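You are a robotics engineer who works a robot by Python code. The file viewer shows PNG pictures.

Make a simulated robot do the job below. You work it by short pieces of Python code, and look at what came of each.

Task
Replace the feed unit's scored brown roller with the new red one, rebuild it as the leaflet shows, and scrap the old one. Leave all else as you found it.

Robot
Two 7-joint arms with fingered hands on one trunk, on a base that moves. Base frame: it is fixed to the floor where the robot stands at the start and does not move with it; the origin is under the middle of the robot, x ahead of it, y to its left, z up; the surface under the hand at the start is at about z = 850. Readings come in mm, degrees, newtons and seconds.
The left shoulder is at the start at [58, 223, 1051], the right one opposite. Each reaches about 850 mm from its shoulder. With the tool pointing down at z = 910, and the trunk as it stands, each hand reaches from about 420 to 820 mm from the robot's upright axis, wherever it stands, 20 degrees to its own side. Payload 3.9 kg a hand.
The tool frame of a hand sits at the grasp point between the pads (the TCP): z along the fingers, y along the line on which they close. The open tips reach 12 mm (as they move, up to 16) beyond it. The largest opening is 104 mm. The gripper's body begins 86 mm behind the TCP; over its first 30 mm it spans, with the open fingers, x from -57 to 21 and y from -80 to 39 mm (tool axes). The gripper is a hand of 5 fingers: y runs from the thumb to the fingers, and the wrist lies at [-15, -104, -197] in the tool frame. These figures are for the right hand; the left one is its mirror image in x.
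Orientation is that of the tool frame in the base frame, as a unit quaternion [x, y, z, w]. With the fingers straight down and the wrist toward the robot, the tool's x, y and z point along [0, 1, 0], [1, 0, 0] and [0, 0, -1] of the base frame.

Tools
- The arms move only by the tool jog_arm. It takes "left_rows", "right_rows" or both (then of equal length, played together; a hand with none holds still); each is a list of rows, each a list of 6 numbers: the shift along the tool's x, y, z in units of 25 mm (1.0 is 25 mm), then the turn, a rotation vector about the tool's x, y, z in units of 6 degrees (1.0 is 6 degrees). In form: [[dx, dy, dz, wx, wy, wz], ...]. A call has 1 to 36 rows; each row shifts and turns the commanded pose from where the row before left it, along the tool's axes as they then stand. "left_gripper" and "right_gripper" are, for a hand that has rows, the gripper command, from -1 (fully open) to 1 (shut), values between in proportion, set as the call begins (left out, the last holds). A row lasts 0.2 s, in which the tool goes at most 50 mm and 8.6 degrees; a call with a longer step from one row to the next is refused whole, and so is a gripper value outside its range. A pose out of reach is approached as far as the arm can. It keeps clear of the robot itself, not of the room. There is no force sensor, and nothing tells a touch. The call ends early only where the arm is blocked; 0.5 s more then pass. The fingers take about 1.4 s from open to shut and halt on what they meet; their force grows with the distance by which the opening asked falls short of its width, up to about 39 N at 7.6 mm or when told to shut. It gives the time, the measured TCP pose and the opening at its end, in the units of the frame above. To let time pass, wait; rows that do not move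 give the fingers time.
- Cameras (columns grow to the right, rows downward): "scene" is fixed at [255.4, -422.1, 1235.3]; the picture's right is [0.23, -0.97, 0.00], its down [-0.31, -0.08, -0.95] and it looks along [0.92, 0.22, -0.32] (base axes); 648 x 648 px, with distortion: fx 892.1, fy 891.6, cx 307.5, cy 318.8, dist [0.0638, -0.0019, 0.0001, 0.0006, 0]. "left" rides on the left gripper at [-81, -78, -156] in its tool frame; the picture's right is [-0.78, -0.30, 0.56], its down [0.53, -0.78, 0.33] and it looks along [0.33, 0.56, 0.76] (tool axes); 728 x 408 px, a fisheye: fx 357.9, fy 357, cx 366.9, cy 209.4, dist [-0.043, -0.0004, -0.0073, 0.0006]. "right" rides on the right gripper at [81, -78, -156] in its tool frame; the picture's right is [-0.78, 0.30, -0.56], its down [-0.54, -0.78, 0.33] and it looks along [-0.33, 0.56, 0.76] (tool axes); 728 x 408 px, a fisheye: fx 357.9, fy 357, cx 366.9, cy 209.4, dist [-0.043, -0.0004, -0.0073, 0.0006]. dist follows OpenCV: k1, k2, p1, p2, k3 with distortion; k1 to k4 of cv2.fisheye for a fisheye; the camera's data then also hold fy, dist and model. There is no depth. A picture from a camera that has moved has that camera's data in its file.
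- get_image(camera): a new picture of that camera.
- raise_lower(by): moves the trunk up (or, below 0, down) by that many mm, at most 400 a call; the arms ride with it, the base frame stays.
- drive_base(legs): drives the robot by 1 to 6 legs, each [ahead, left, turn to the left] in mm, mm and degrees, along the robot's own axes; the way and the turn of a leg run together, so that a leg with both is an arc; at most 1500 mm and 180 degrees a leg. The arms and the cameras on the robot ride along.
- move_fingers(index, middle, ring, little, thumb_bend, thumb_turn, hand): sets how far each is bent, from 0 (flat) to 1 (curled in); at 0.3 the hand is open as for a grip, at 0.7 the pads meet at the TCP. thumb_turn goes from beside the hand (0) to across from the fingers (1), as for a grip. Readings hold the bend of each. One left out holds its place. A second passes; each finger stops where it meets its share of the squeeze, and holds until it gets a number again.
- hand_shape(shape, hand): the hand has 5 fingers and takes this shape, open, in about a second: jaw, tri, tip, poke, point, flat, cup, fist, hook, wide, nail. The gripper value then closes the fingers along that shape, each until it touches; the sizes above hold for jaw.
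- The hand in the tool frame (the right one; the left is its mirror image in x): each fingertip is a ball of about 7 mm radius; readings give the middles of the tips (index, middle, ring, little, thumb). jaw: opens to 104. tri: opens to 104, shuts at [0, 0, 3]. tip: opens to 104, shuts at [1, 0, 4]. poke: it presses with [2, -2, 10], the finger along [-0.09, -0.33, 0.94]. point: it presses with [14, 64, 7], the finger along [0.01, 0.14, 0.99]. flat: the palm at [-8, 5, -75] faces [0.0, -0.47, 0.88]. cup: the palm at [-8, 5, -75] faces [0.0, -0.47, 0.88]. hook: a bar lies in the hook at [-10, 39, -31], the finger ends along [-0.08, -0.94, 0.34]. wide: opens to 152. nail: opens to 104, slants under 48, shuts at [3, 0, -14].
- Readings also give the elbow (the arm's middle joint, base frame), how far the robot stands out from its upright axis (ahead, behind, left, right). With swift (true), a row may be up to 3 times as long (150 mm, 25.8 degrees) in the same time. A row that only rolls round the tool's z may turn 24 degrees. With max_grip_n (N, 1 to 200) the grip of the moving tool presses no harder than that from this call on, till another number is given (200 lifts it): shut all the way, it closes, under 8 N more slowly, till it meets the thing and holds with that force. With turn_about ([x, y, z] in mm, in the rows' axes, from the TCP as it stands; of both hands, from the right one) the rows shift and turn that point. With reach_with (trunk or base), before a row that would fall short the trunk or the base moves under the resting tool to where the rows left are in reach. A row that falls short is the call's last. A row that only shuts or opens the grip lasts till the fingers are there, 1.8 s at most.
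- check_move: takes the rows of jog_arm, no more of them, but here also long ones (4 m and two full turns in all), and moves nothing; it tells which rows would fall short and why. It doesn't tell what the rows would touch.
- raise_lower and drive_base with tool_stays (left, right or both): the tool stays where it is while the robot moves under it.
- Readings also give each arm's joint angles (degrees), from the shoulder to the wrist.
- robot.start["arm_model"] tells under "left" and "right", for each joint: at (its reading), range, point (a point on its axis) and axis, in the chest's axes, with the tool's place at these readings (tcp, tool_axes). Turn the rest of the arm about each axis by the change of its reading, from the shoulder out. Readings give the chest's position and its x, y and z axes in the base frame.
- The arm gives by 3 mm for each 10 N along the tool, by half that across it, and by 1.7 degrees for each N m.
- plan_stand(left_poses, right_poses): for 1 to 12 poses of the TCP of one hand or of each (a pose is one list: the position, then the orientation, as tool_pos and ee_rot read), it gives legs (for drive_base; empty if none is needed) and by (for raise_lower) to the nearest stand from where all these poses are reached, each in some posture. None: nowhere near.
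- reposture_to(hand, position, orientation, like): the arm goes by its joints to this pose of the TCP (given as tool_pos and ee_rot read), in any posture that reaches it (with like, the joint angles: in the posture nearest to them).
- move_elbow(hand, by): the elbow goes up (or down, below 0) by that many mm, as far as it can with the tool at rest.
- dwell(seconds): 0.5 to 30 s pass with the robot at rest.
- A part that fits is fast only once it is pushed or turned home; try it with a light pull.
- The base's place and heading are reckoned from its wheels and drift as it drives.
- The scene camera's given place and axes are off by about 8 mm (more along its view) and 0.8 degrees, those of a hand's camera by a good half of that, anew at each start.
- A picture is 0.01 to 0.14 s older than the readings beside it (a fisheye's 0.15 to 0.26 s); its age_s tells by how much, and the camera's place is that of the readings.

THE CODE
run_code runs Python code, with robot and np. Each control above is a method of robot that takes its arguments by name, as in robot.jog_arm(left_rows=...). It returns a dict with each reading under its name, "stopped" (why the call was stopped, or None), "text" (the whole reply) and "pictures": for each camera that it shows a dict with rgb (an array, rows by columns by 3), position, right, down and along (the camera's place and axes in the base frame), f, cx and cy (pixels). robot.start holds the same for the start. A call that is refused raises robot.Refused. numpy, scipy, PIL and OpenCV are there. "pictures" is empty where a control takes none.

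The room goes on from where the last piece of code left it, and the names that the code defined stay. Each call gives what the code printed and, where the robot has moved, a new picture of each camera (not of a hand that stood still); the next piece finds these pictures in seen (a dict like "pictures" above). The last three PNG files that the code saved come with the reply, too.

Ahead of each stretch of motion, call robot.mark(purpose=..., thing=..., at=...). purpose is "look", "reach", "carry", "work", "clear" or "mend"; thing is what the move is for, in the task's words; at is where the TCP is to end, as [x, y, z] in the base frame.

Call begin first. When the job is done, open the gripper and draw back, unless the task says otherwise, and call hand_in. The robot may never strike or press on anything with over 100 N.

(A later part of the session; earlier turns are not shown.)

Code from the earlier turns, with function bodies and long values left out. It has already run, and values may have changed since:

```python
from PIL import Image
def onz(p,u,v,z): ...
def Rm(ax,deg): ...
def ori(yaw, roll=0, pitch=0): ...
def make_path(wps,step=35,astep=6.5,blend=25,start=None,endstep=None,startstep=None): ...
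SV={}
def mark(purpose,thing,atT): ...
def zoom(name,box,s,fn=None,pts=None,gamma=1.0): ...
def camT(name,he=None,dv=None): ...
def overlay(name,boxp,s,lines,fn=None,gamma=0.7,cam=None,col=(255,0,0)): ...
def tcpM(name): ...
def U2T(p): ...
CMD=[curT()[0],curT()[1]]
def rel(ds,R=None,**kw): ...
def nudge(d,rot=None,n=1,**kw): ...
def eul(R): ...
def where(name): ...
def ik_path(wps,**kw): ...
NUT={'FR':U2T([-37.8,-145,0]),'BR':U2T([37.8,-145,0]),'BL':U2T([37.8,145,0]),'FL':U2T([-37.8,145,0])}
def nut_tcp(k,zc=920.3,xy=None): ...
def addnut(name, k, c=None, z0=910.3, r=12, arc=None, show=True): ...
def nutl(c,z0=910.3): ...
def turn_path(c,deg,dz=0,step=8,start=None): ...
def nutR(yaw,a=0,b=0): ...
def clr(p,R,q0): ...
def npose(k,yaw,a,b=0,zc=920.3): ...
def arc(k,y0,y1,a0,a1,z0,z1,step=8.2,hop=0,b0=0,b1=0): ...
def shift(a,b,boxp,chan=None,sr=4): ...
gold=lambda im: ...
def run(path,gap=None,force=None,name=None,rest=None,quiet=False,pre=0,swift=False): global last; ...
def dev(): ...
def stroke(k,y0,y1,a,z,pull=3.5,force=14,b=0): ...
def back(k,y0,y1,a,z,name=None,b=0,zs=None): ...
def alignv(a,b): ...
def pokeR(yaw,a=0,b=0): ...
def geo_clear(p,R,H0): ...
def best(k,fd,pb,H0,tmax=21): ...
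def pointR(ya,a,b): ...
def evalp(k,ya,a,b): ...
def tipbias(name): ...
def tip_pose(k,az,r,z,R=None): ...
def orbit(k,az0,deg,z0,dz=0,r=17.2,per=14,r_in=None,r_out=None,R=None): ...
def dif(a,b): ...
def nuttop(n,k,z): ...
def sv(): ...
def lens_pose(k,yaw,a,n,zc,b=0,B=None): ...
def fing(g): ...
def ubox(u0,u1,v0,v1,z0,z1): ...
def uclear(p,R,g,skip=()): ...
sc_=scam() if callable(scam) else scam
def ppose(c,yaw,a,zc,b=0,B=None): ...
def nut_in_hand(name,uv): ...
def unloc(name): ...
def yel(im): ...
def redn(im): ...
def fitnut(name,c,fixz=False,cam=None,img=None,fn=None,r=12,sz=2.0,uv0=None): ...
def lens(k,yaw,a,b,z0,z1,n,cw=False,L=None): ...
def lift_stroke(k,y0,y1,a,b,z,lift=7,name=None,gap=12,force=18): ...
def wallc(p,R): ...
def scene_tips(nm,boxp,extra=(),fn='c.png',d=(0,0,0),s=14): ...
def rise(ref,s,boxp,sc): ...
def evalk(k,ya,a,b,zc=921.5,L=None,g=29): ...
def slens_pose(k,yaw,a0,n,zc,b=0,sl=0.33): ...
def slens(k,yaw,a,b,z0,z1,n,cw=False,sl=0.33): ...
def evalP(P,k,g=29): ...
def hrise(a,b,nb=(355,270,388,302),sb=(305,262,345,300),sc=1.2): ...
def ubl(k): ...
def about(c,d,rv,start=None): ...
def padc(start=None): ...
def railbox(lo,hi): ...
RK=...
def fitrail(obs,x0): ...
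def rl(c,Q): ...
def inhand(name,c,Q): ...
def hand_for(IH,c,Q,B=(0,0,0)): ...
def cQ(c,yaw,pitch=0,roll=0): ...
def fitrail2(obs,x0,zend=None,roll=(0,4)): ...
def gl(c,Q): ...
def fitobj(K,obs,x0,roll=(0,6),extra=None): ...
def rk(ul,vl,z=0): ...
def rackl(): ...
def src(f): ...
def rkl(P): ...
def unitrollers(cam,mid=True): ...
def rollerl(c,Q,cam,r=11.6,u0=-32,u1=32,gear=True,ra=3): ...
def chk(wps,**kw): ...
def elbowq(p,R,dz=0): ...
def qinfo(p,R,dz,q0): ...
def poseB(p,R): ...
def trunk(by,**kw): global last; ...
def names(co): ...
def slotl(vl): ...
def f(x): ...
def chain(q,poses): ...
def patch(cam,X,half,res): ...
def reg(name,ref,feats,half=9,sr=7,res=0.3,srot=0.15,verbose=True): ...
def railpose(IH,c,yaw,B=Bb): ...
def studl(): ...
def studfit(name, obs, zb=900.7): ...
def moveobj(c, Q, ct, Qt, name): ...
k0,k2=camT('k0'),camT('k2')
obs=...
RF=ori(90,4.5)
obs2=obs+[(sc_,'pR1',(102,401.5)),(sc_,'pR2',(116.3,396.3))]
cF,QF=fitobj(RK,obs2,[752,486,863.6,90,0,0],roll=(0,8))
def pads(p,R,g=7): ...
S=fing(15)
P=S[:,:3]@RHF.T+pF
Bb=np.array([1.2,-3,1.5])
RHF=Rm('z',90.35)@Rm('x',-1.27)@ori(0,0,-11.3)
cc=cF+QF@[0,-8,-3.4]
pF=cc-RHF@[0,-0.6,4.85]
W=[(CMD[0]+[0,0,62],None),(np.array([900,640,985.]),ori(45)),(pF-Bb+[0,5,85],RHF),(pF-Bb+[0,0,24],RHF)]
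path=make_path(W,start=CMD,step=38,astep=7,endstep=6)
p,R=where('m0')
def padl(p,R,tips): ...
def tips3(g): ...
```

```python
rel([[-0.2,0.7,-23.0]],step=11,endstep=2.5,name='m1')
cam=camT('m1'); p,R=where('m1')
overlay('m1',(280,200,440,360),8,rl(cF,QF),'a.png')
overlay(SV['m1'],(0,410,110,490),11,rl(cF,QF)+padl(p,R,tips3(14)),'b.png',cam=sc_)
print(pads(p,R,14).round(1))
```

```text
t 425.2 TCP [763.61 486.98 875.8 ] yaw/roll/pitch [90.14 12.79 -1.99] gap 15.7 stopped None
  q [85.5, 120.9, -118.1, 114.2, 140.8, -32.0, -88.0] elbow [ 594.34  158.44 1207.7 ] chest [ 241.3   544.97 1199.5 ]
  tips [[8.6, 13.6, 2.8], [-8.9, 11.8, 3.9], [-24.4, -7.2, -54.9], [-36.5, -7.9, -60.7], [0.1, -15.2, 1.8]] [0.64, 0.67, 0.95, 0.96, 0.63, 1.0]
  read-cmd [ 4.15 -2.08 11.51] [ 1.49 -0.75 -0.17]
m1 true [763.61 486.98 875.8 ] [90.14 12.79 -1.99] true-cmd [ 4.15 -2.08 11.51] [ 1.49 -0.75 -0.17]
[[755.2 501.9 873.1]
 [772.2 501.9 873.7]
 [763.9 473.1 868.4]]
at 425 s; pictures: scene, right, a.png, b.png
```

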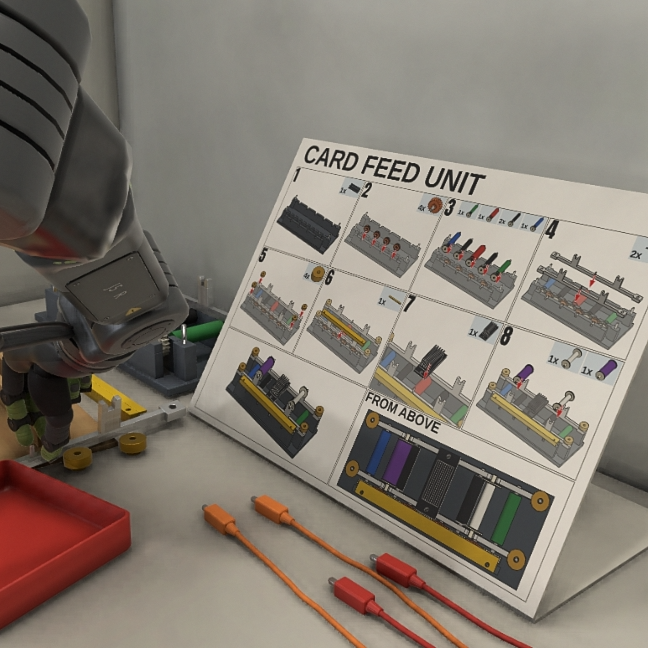

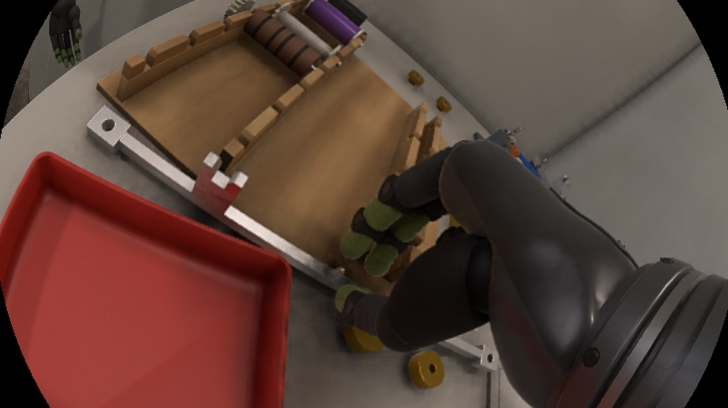

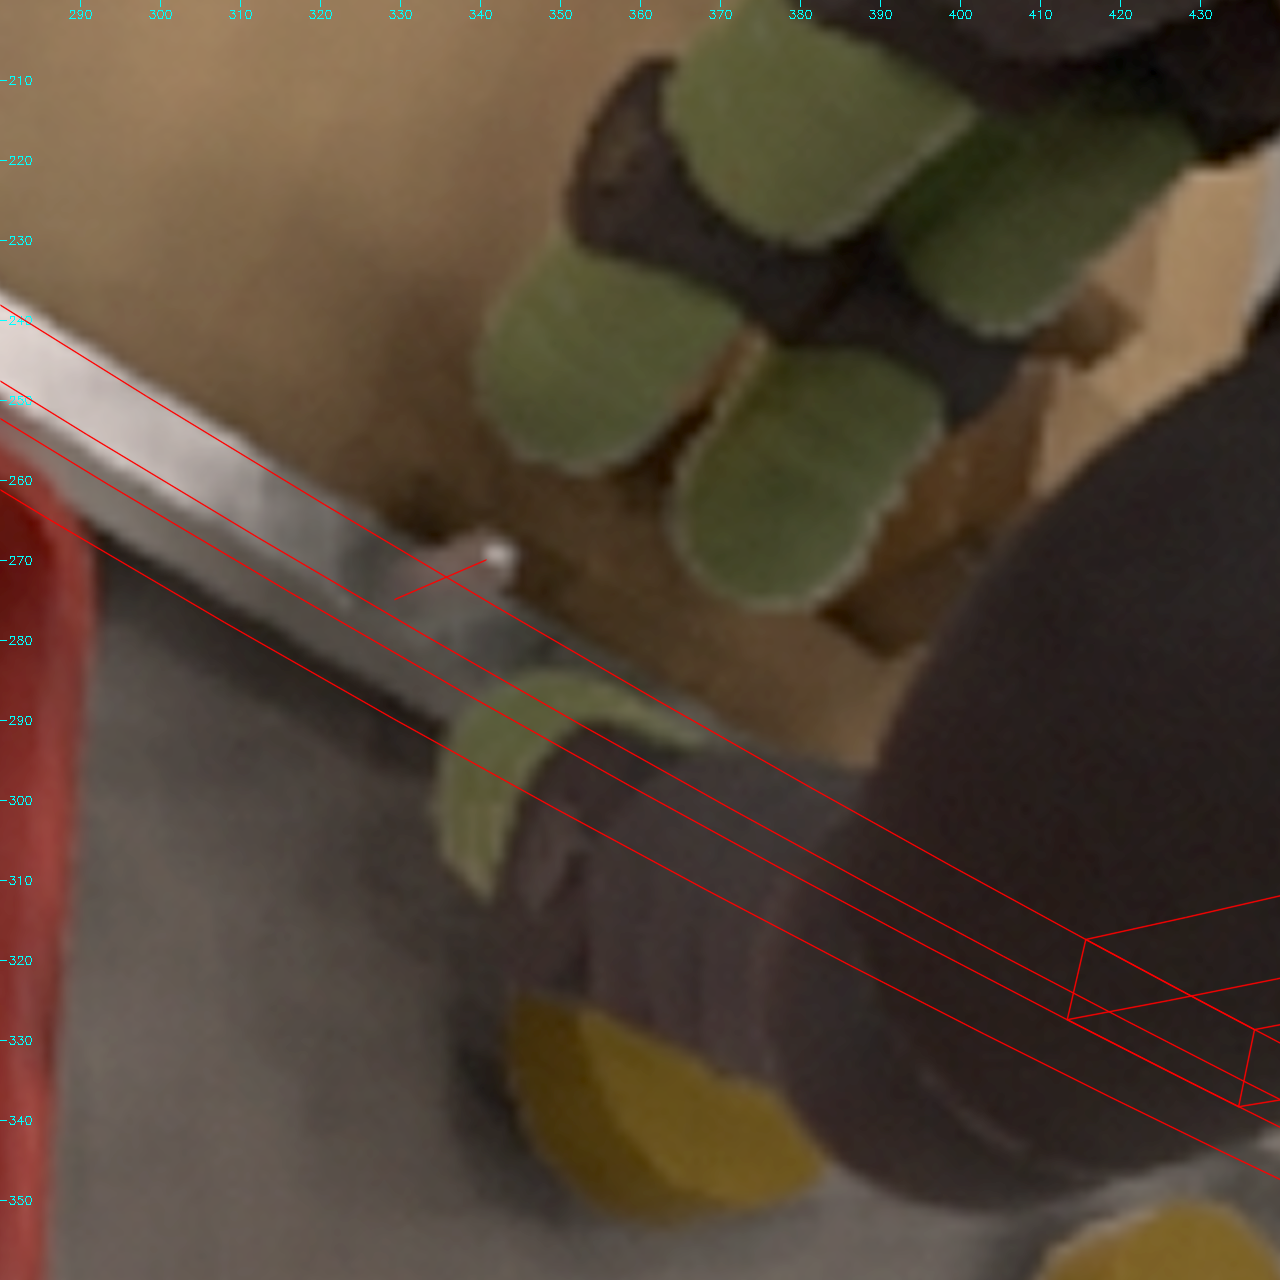

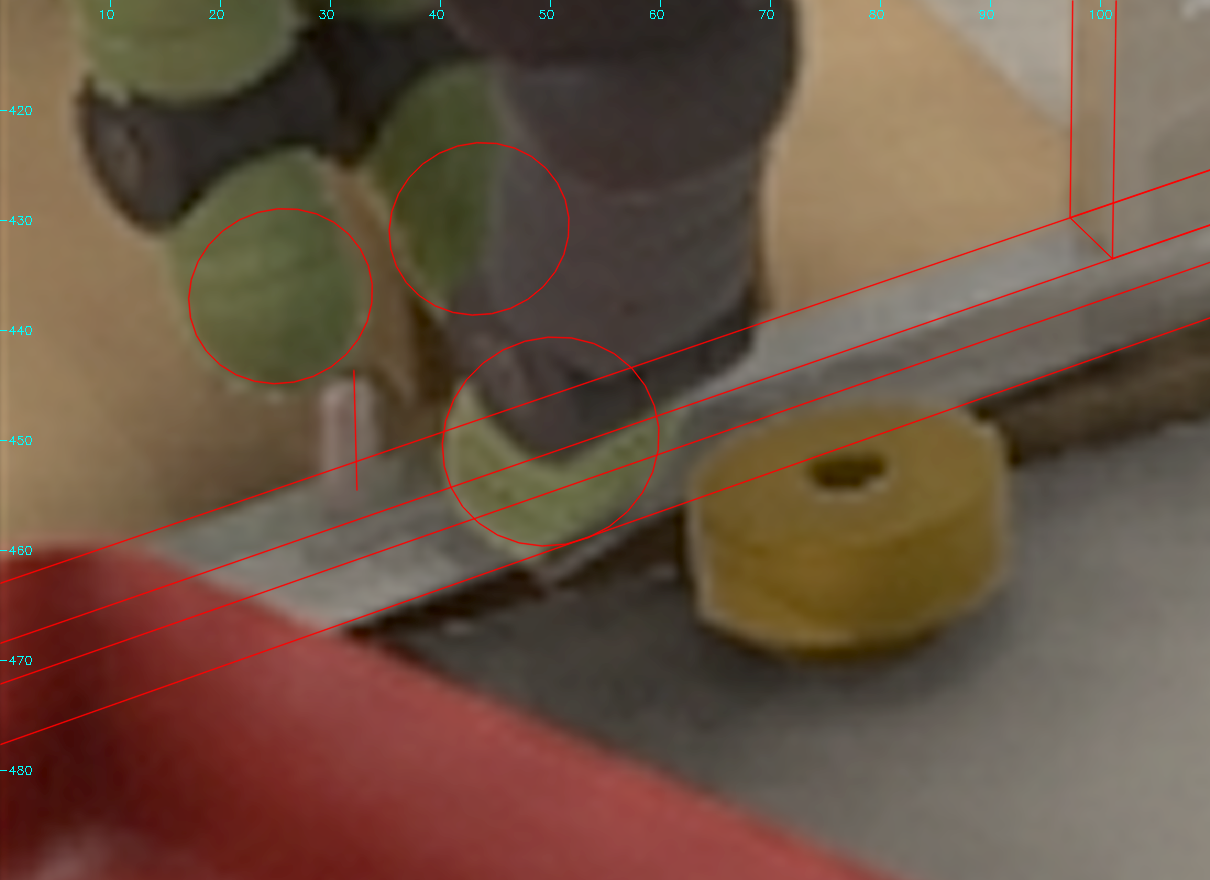

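```python
mark('mend','front rail',pF+[-19,0,20])
z0=CMD[0].copy()
run([(z0+[0,0,dz],CMD[1]) for dz in (6,12,16)],name='m2')
c0_=camT('m0')
for px in [(279,268),(282,280),(279,330),(271,405),(240,250)]: print('tray',onz(c0_,*px,880).round(1))
print('comb end top',[onz(sc_,*px,z_).round(1) for px,z_ in (((37.3,422.3),879),((44.3,420),879),((37.8,446.5),854),((46.3,444.3),854))])
print(shift(SV['l9'],SV['m2'],(75,385,97,425)),shift(SV['l9'],SV['m2'],(155,395,188,425)),shift(SV['l9'],SV['m2'],(90,495,135,560)))
zoom(SV['m2'],(0,380,200,480),7,'a.png')
```

```text
t 426.8 TCP [761.95 486.92 881.7 ] yaw/roll/pitch [90.54 11.31 -1.09] gap 16.3 stopped None
  q [82.5, 120.9, -114.6, 115.4, 138.9, -32.5, -84.6] elbow [ 594.82  160.37 1214.1 ] chest [ 244.74  546.15 1200.3 ]
  tips [[8.6, 13.6, 2.8], [-8.8, 17.2, 4.8], [-24.4, -7.2, -54.9], [-36.5, -7.9, -60.7], [0.1, -15.2, 1.8]] [0.64, 0.62, 0.95, 0.96, 0.63, 1.0]
  read-cmd [ 2.49 -2.14  1.41] [0.   0.08 0.18]
tray [721.5 466.8 880. ]
tray [725.2 461.8 880. ]
tray [732.2 437.7 880. ]
tray [739.4 403.1 880. ]
tray [700.6 463.7 880. ]
comb end top [array([771.1, 511.3, 879. ]), array([778.1, 511.7, 879. ]), array([770.6, 513.6, 854. ]), array([778.4, 512.7, 854. ])]
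(4.0, 2.75, 0.87) (-0.13, -0.19, 0.97) (-0.05, -0.03, 0.98)
at 427 s; pictures: scene, right, a.png
```

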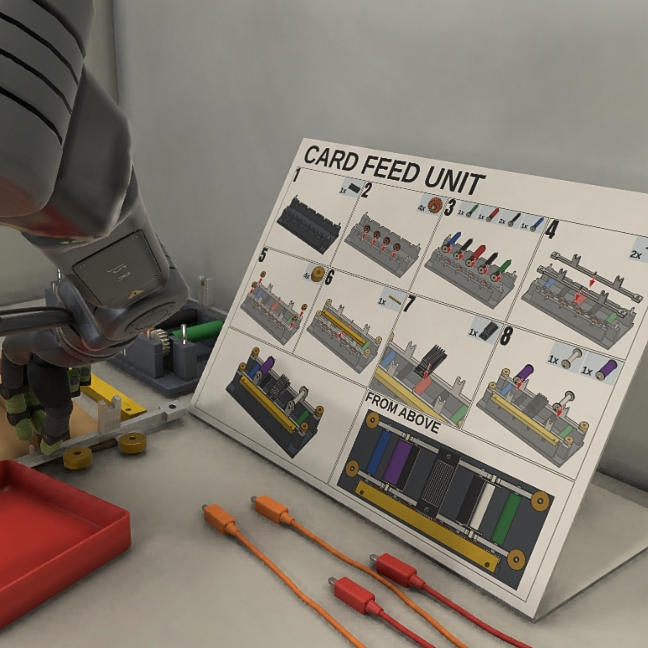

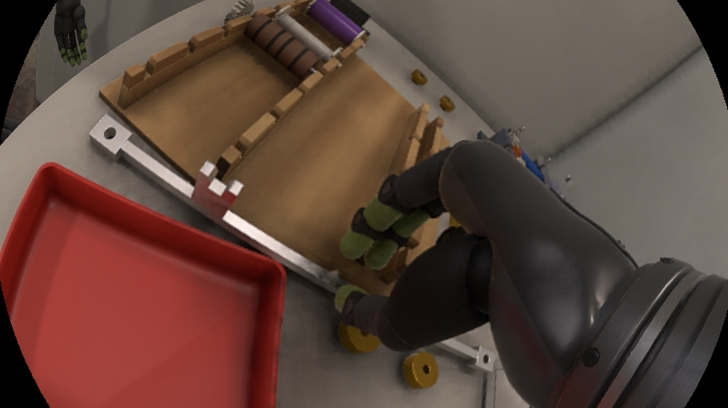

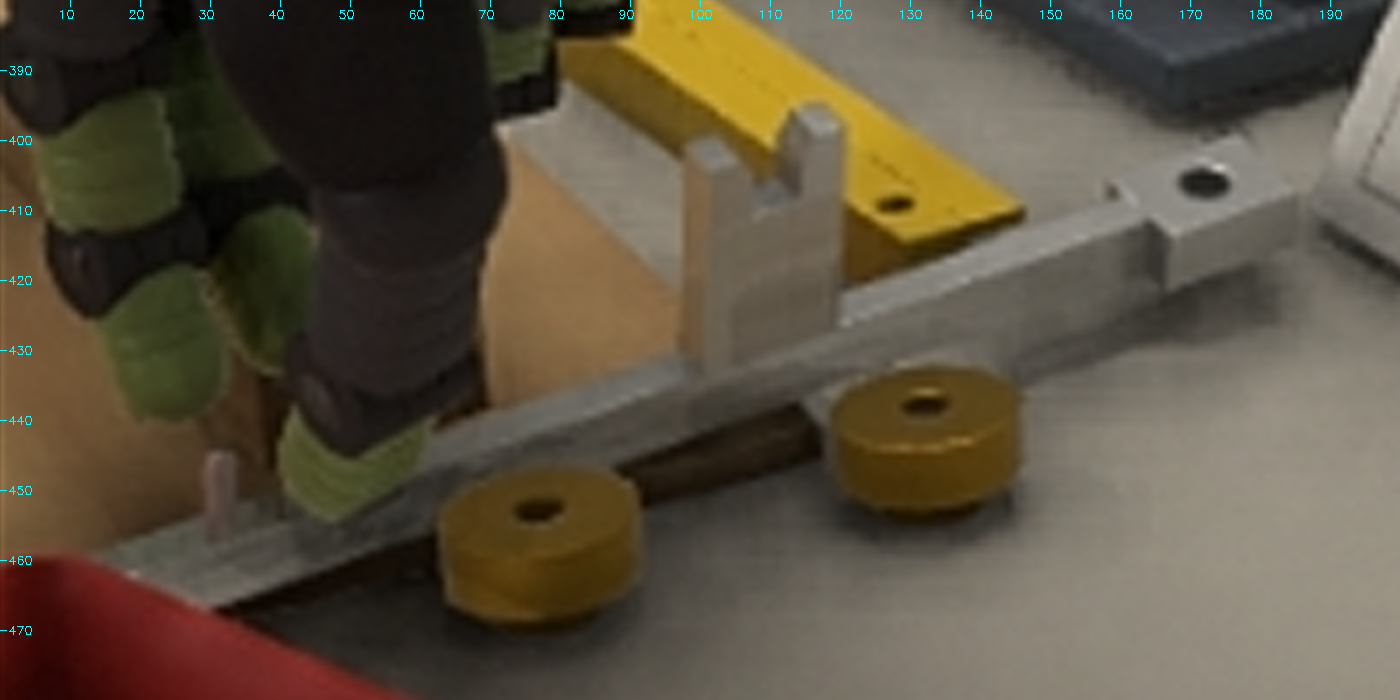

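```python
FM0=[(111.5,141,860),(480,361,866),(416,372,862),(54,180,880),(273,273,880),(220,192,893),(131,90,875),(222,168,870)]
d,rv=reg('m2','m0',FM0)
p,R=tcpM('m2'); print(p)
pF=np.array([746.5,485.0,864.6])
dd=pF-p; print(dd)
mark('reach','front rail',pF)
z0=CMD[0].copy()
run([(z0+np.array(x),CMD[1]) for x in ([dd[0]*0.35,dd[1],0.5],[dd[0]*0.8,dd[1],0],[dd[0],dd[1],-3],[dd[0],dd[1],-8],[dd[0],dd[1],-12.5],[dd[0],dd[1],dd[2]+2.2],[dd[0],dd[1],dd[2]+0.8])],name='m3',gap=14)
cam=camT('m3'); p,R=where('m3')
overlay('m3',(280,200,440,360),8,rl(cF,QF),'a.png')
overlay(SV['m3'],(0,410,110,490),11,rl(cF,QF)+padl(p,R,tips3(14)),'b.png',cam=sc_)
d,rv=reg('m3','m0',FM0); p,R=tcpM('m3'); print(p,pads(p,R,14).round(1))
```

```text
reg 8 dv [-0.17 -0.62  0.61 -0.28 -0.1  -0.07] res px [ 0.1 -0.1  0.1  0.4 -0.1 -0.1  0.  -0.1  0.3 -0.3  0.  -0.  -0.2  0.1 -0.3  1. ]
  ref-now [-1.05 -1.05  6.49] [0.17 0.06 0.07]
[762.13 485.53 881.91]
[-15.63  -0.53 -17.31]
t 428.9 TCP [746.84 483.93 864.7 ] yaw/roll/pitch [90.53 11.35 -1.2 ] gap 13.3 stopped None
  q [83.9, 121.4, -119.2, 116.8, 138.5, -29.8, -86.8] elbow [ 592.95  155.89 1208.2 ] chest [ 244.46  546.2  1200.3 ]
  tips [[8.6, 13.6, 2.8], [-9.3, 15.3, 4.6], [-24.4, -7.2, -54.9], [-36.5, -7.9, -60.7], [0.4, -14.8, 2.8]] [0.65, 0.64, 0.95, 0.96, 0.65, 1.0]
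  read-cmd [ 3.01 -4.6   0.93] [ 0.04 -0.03  0.17]
m3 true [746.84 483.93 864.7 ] [90.53 11.35 -1.2 ] true-cmd [ 3.01 -4.6   0.93] [ 0.04 -0.03  0.17]
  skip (480, 361, 866) 0.09
  skip (273, 273, 880) 0.86
  skip (222, 168, 870) 0.79
reg 5 dv [ 0.22  1.25  1.08 -0.3   0.06 -0.  ] res px [-0.2 -0.1 -0.1  0.1  0.2 -0.2  0.6 -0.1 -1.   0.6]
  ref-now [14.16  0.01 23.26] [0.16 0.02 0.01]
[746.92 484.48 865.14] [[738.4 499.2 862.1]
 [755.3 499.4 862.5]
 [747.2 470.3 858.2]]
at 429 s; pictures: scene, right, a.png, b.png
```

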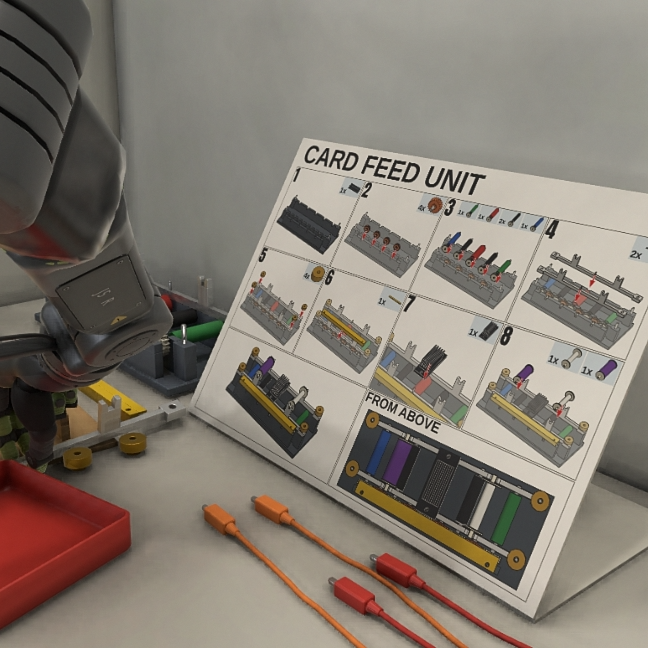

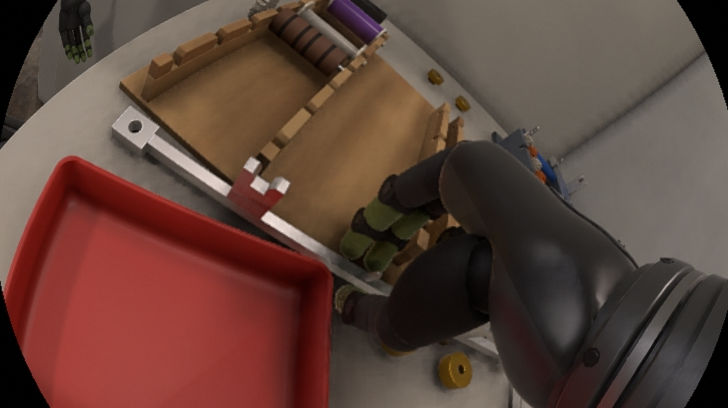

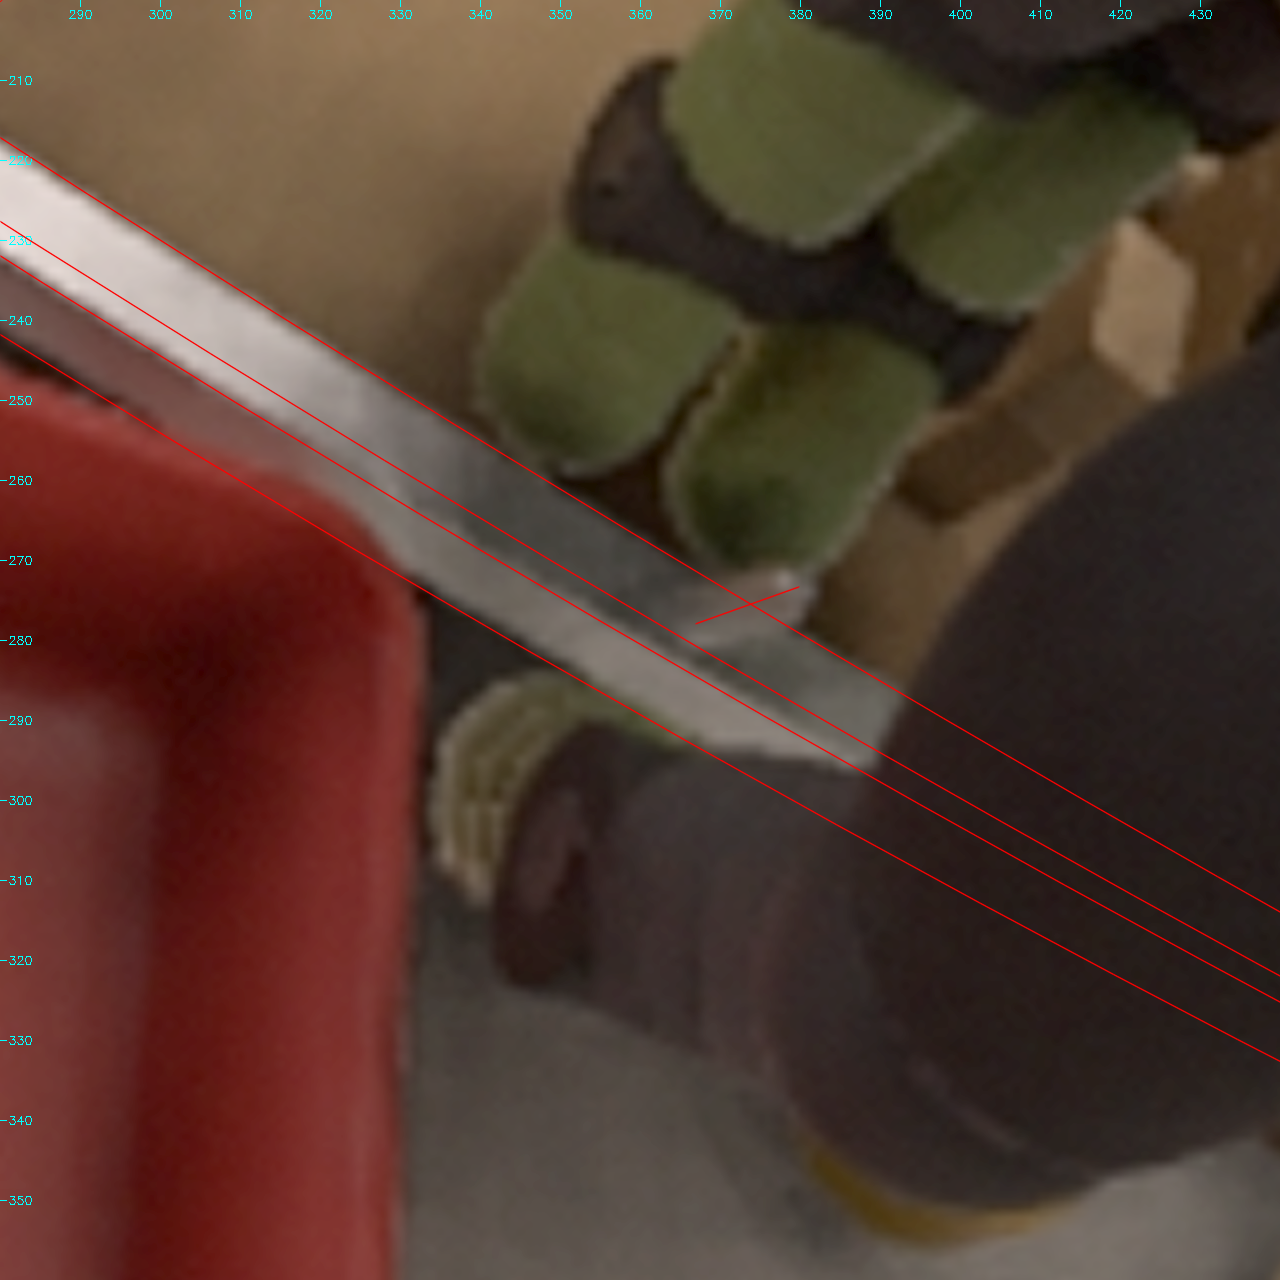

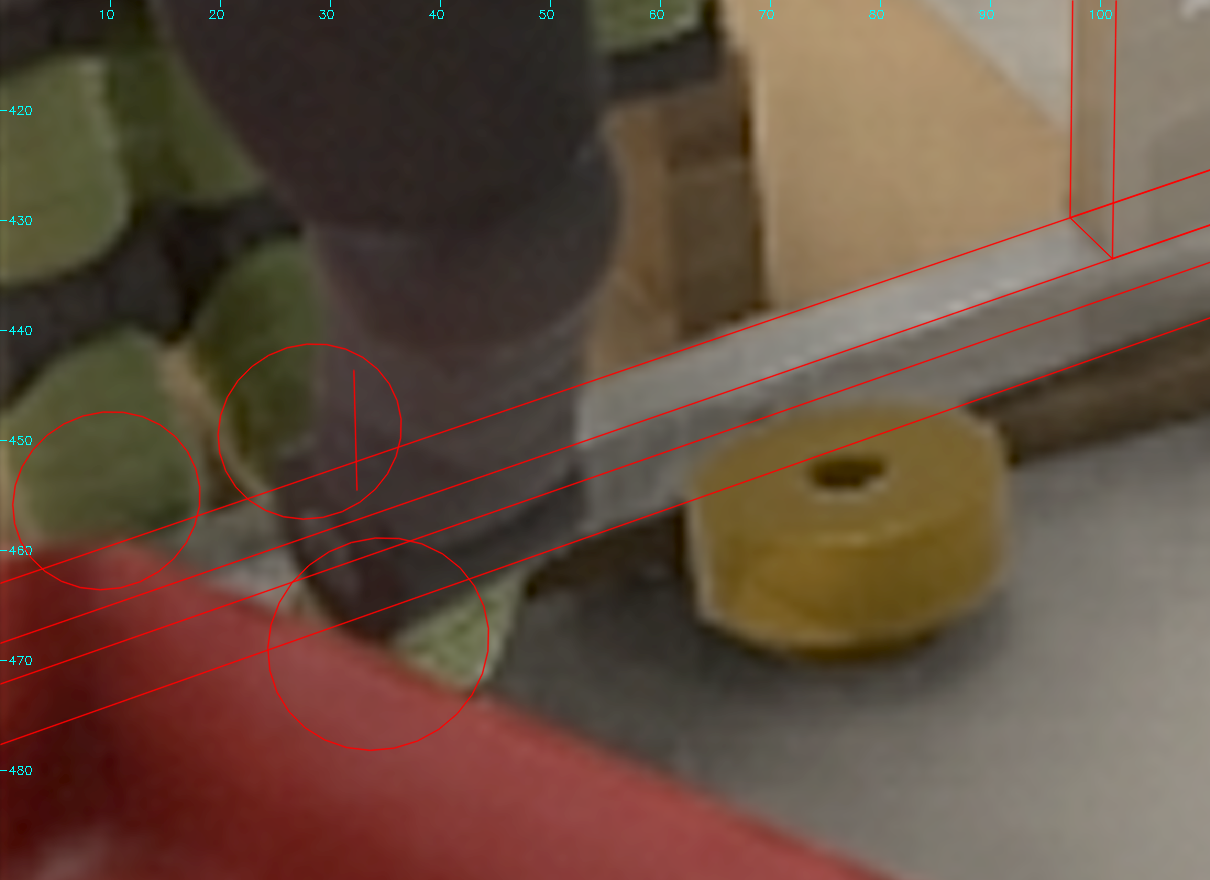

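```python
nudge([0,0.3,-0.5],n=1,gap=2,force=18,rest=4,name='m4')
mark('carry','front rail',U2T([-37.8,6.5,920]))
z0=CMD[0].copy()
run([(z0+[0,0,dz],CMD[1]) for dz in (1.5,4,7,11)],name='m5')
ims=[]
for n in ('m4','m5'):
    ims.append(overlay(n,(90,90,520,390),3,rl(cF,QF)))
Image.fromarray(np.vstack(ims)).save('a.png')
a=zoom(SV['m4'],(0,380,200,480),7); b=zoom(SV['m5'],(0,380,200,480),7); Image.fromarray(np.vstack([a,b])).save('b.png')
```

```text
t 430.7 TCP [747.47 485.47 866.6 ] yaw/roll/pitch [90.53 11.35 -1.2 ] gap 0.0 stopped None
  q [84.1, 121.4, -119.2, 116.7, 138.7, -29.9, -86.9] elbow [ 595.    157.32 1206.2 ] chest [ 244.45  546.56 1200.3 ]
  tips [[10.3, 8.7, 5.3], [-7.7, 9.5, 5.0], [-24.8, -7.2, -62.6], [-35.6, -6.5, -68.4], [-0.3, -6.8, 2.4]] [0.68, 0.68, 1.0, 1.0, 0.7, 1.0]
  read-cmd [ 3.64 -3.36  3.33] [ 0.04 -0.03  0.17]
t 432.0 TCP [745.41 485.62 875.1 ] yaw/roll/pitch [90.53 11.35 -1.2 ] gap 0.0 stopped None
  q [82.5, 122.1, -116.8, 118.0, 137.9, -30.2, -85.1] elbow [ 591.13  155.35 1216.8 ] chest [ 244.74  546.15 1200.3 ]
  tips [[9.5, 7.3, 3.8], [-6.7, 8.6, 3.8], [-24.8, -4.6, -64.9], [-36.8, -6.1, -71.3], [0.5, -7.4, 3.3]] [0.68, 0.68, 1.0, 1.0, 0.7, 1.0]
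  read-cmd [ 1.58 -3.21  0.83] [ 0.04 -0.03  0.17]
at 432 s; pictures: scene, right, a.png, b.png
```

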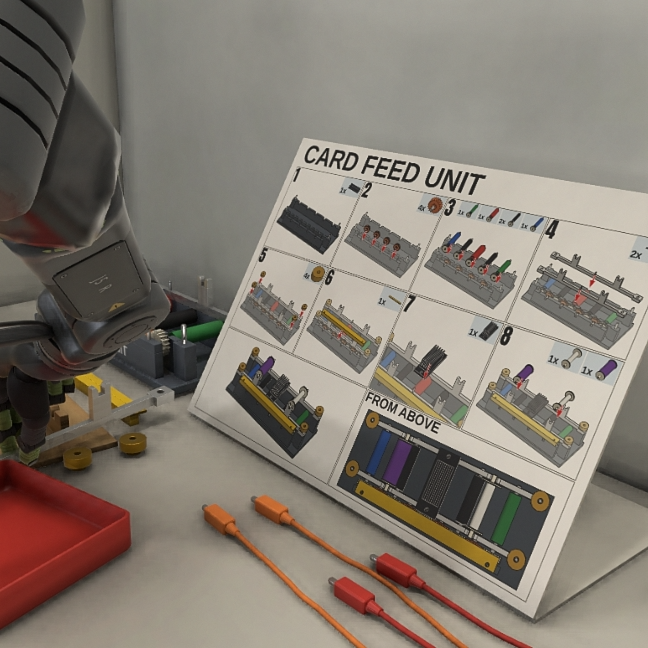

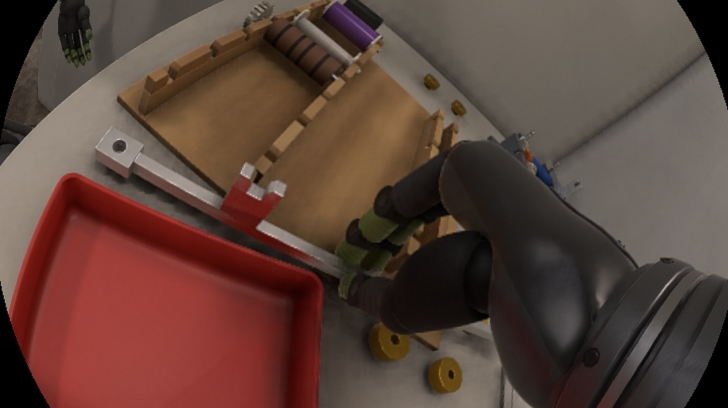

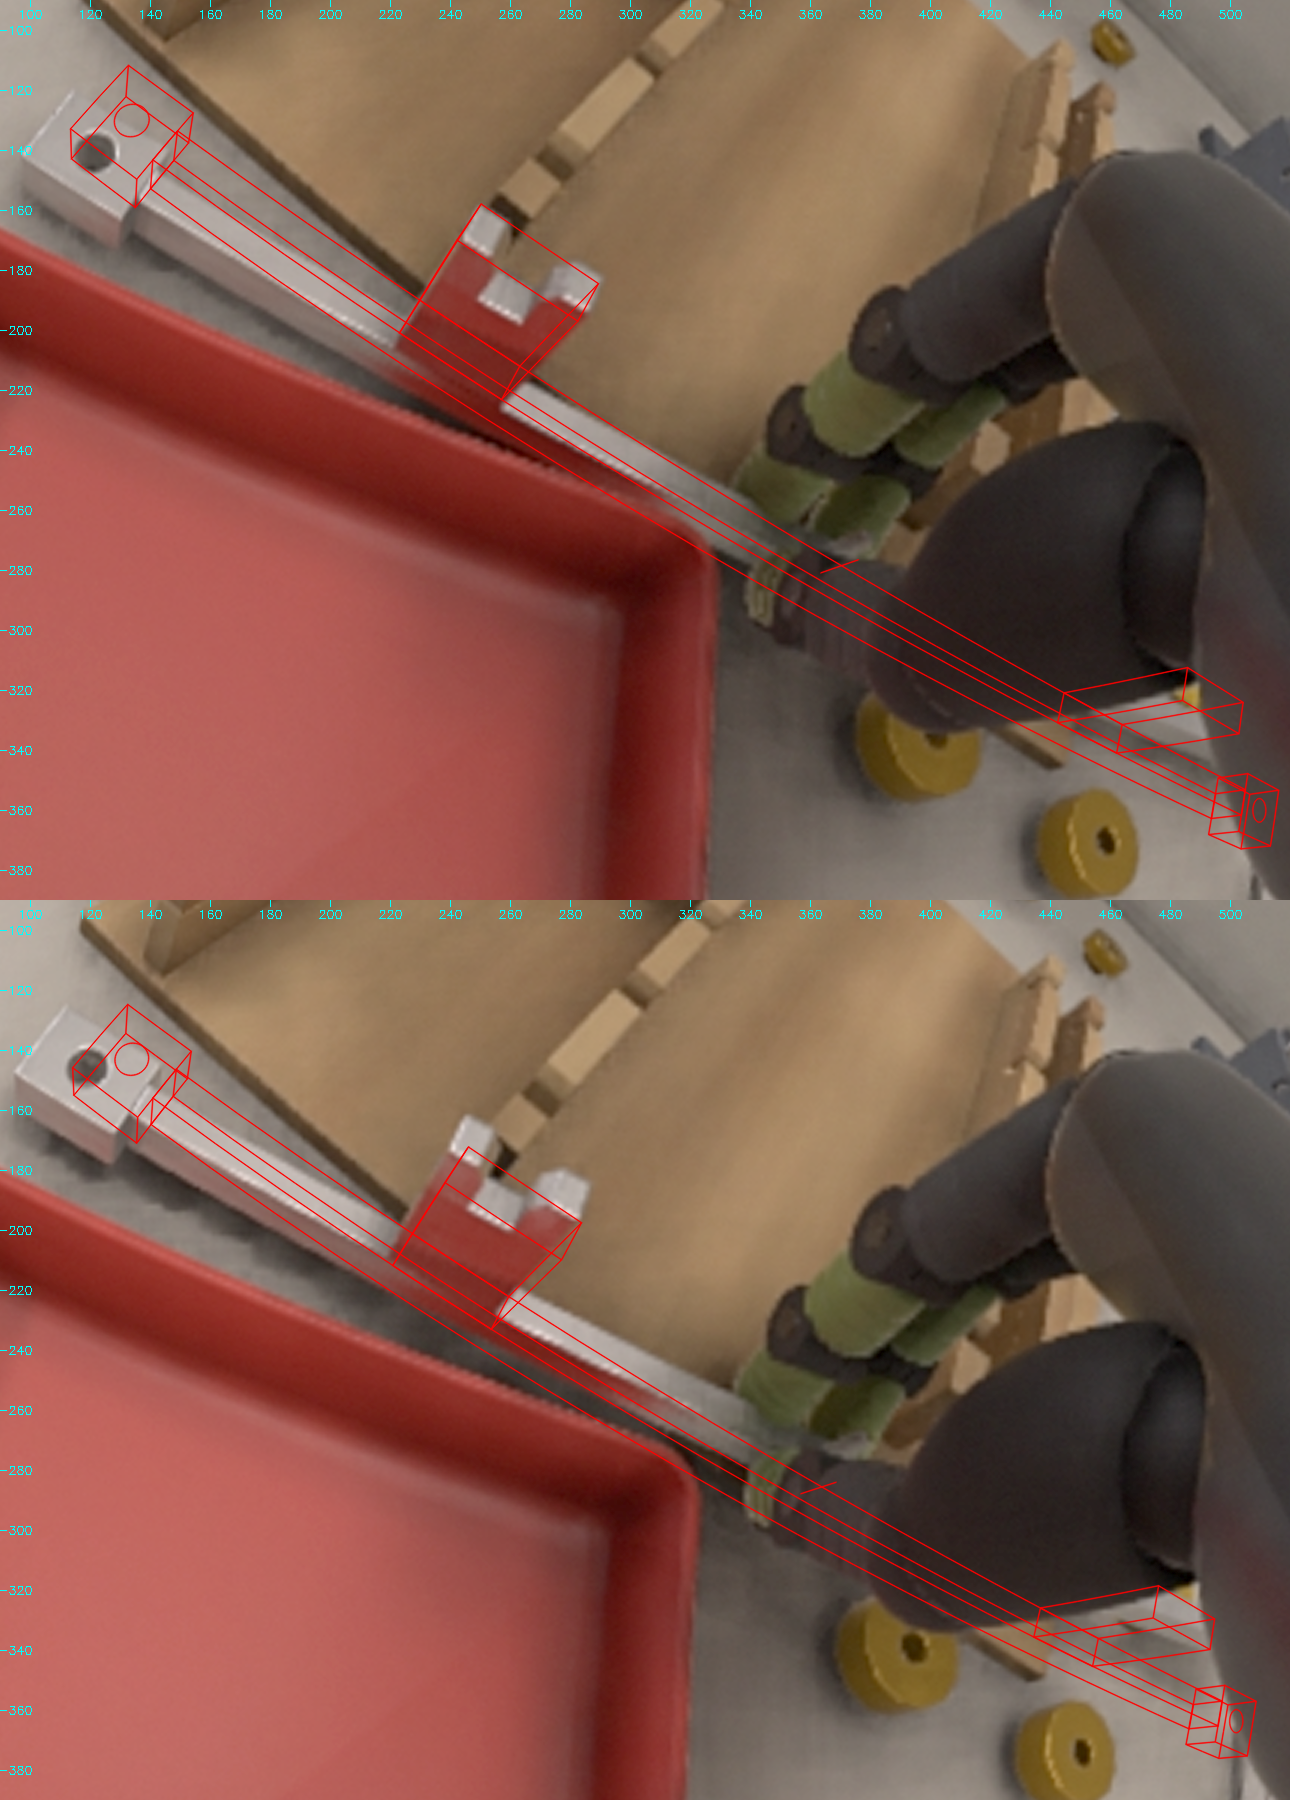

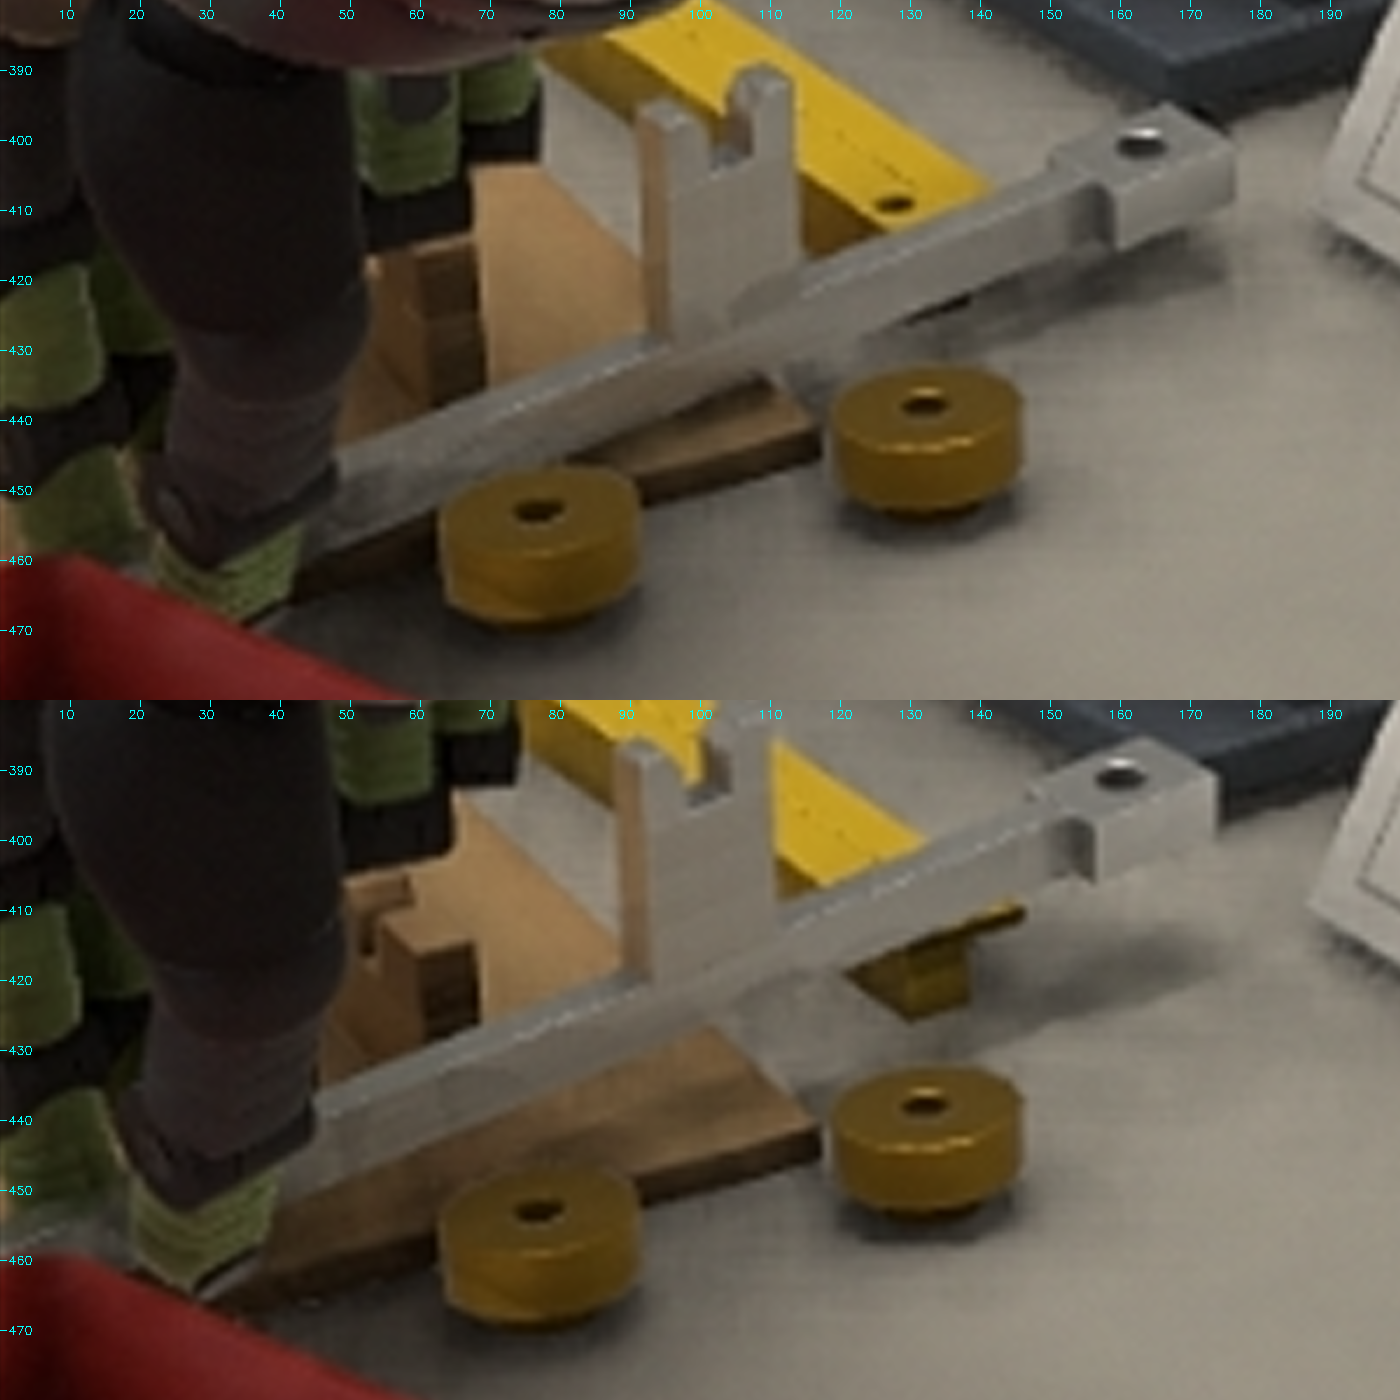

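```python
a=zoom('m5',(90,115,300,235),6,gamma=0.8); b=zoom('m5',(300,225,400,315),8,gamma=0.6); c=zoom('m5',(430,305,500,350),6,gamma=0.8)
pad=np.zeros((720,1260,3),np.uint8); pad[:,:800]=b; pad[:270,800:1220]=c
Image.fromarray(np.vstack([a,pad])).save('a.png')
a=zoom(SV['m5'],(80,370,180,425),12); b=zoom(SV['m5'],(0,420,100,475),12,gamma=0.6); Image.fromarray(np.vstack([a,b])).save('b.png')
```

```text
at 432 s; pictures: a.png, b.png
```

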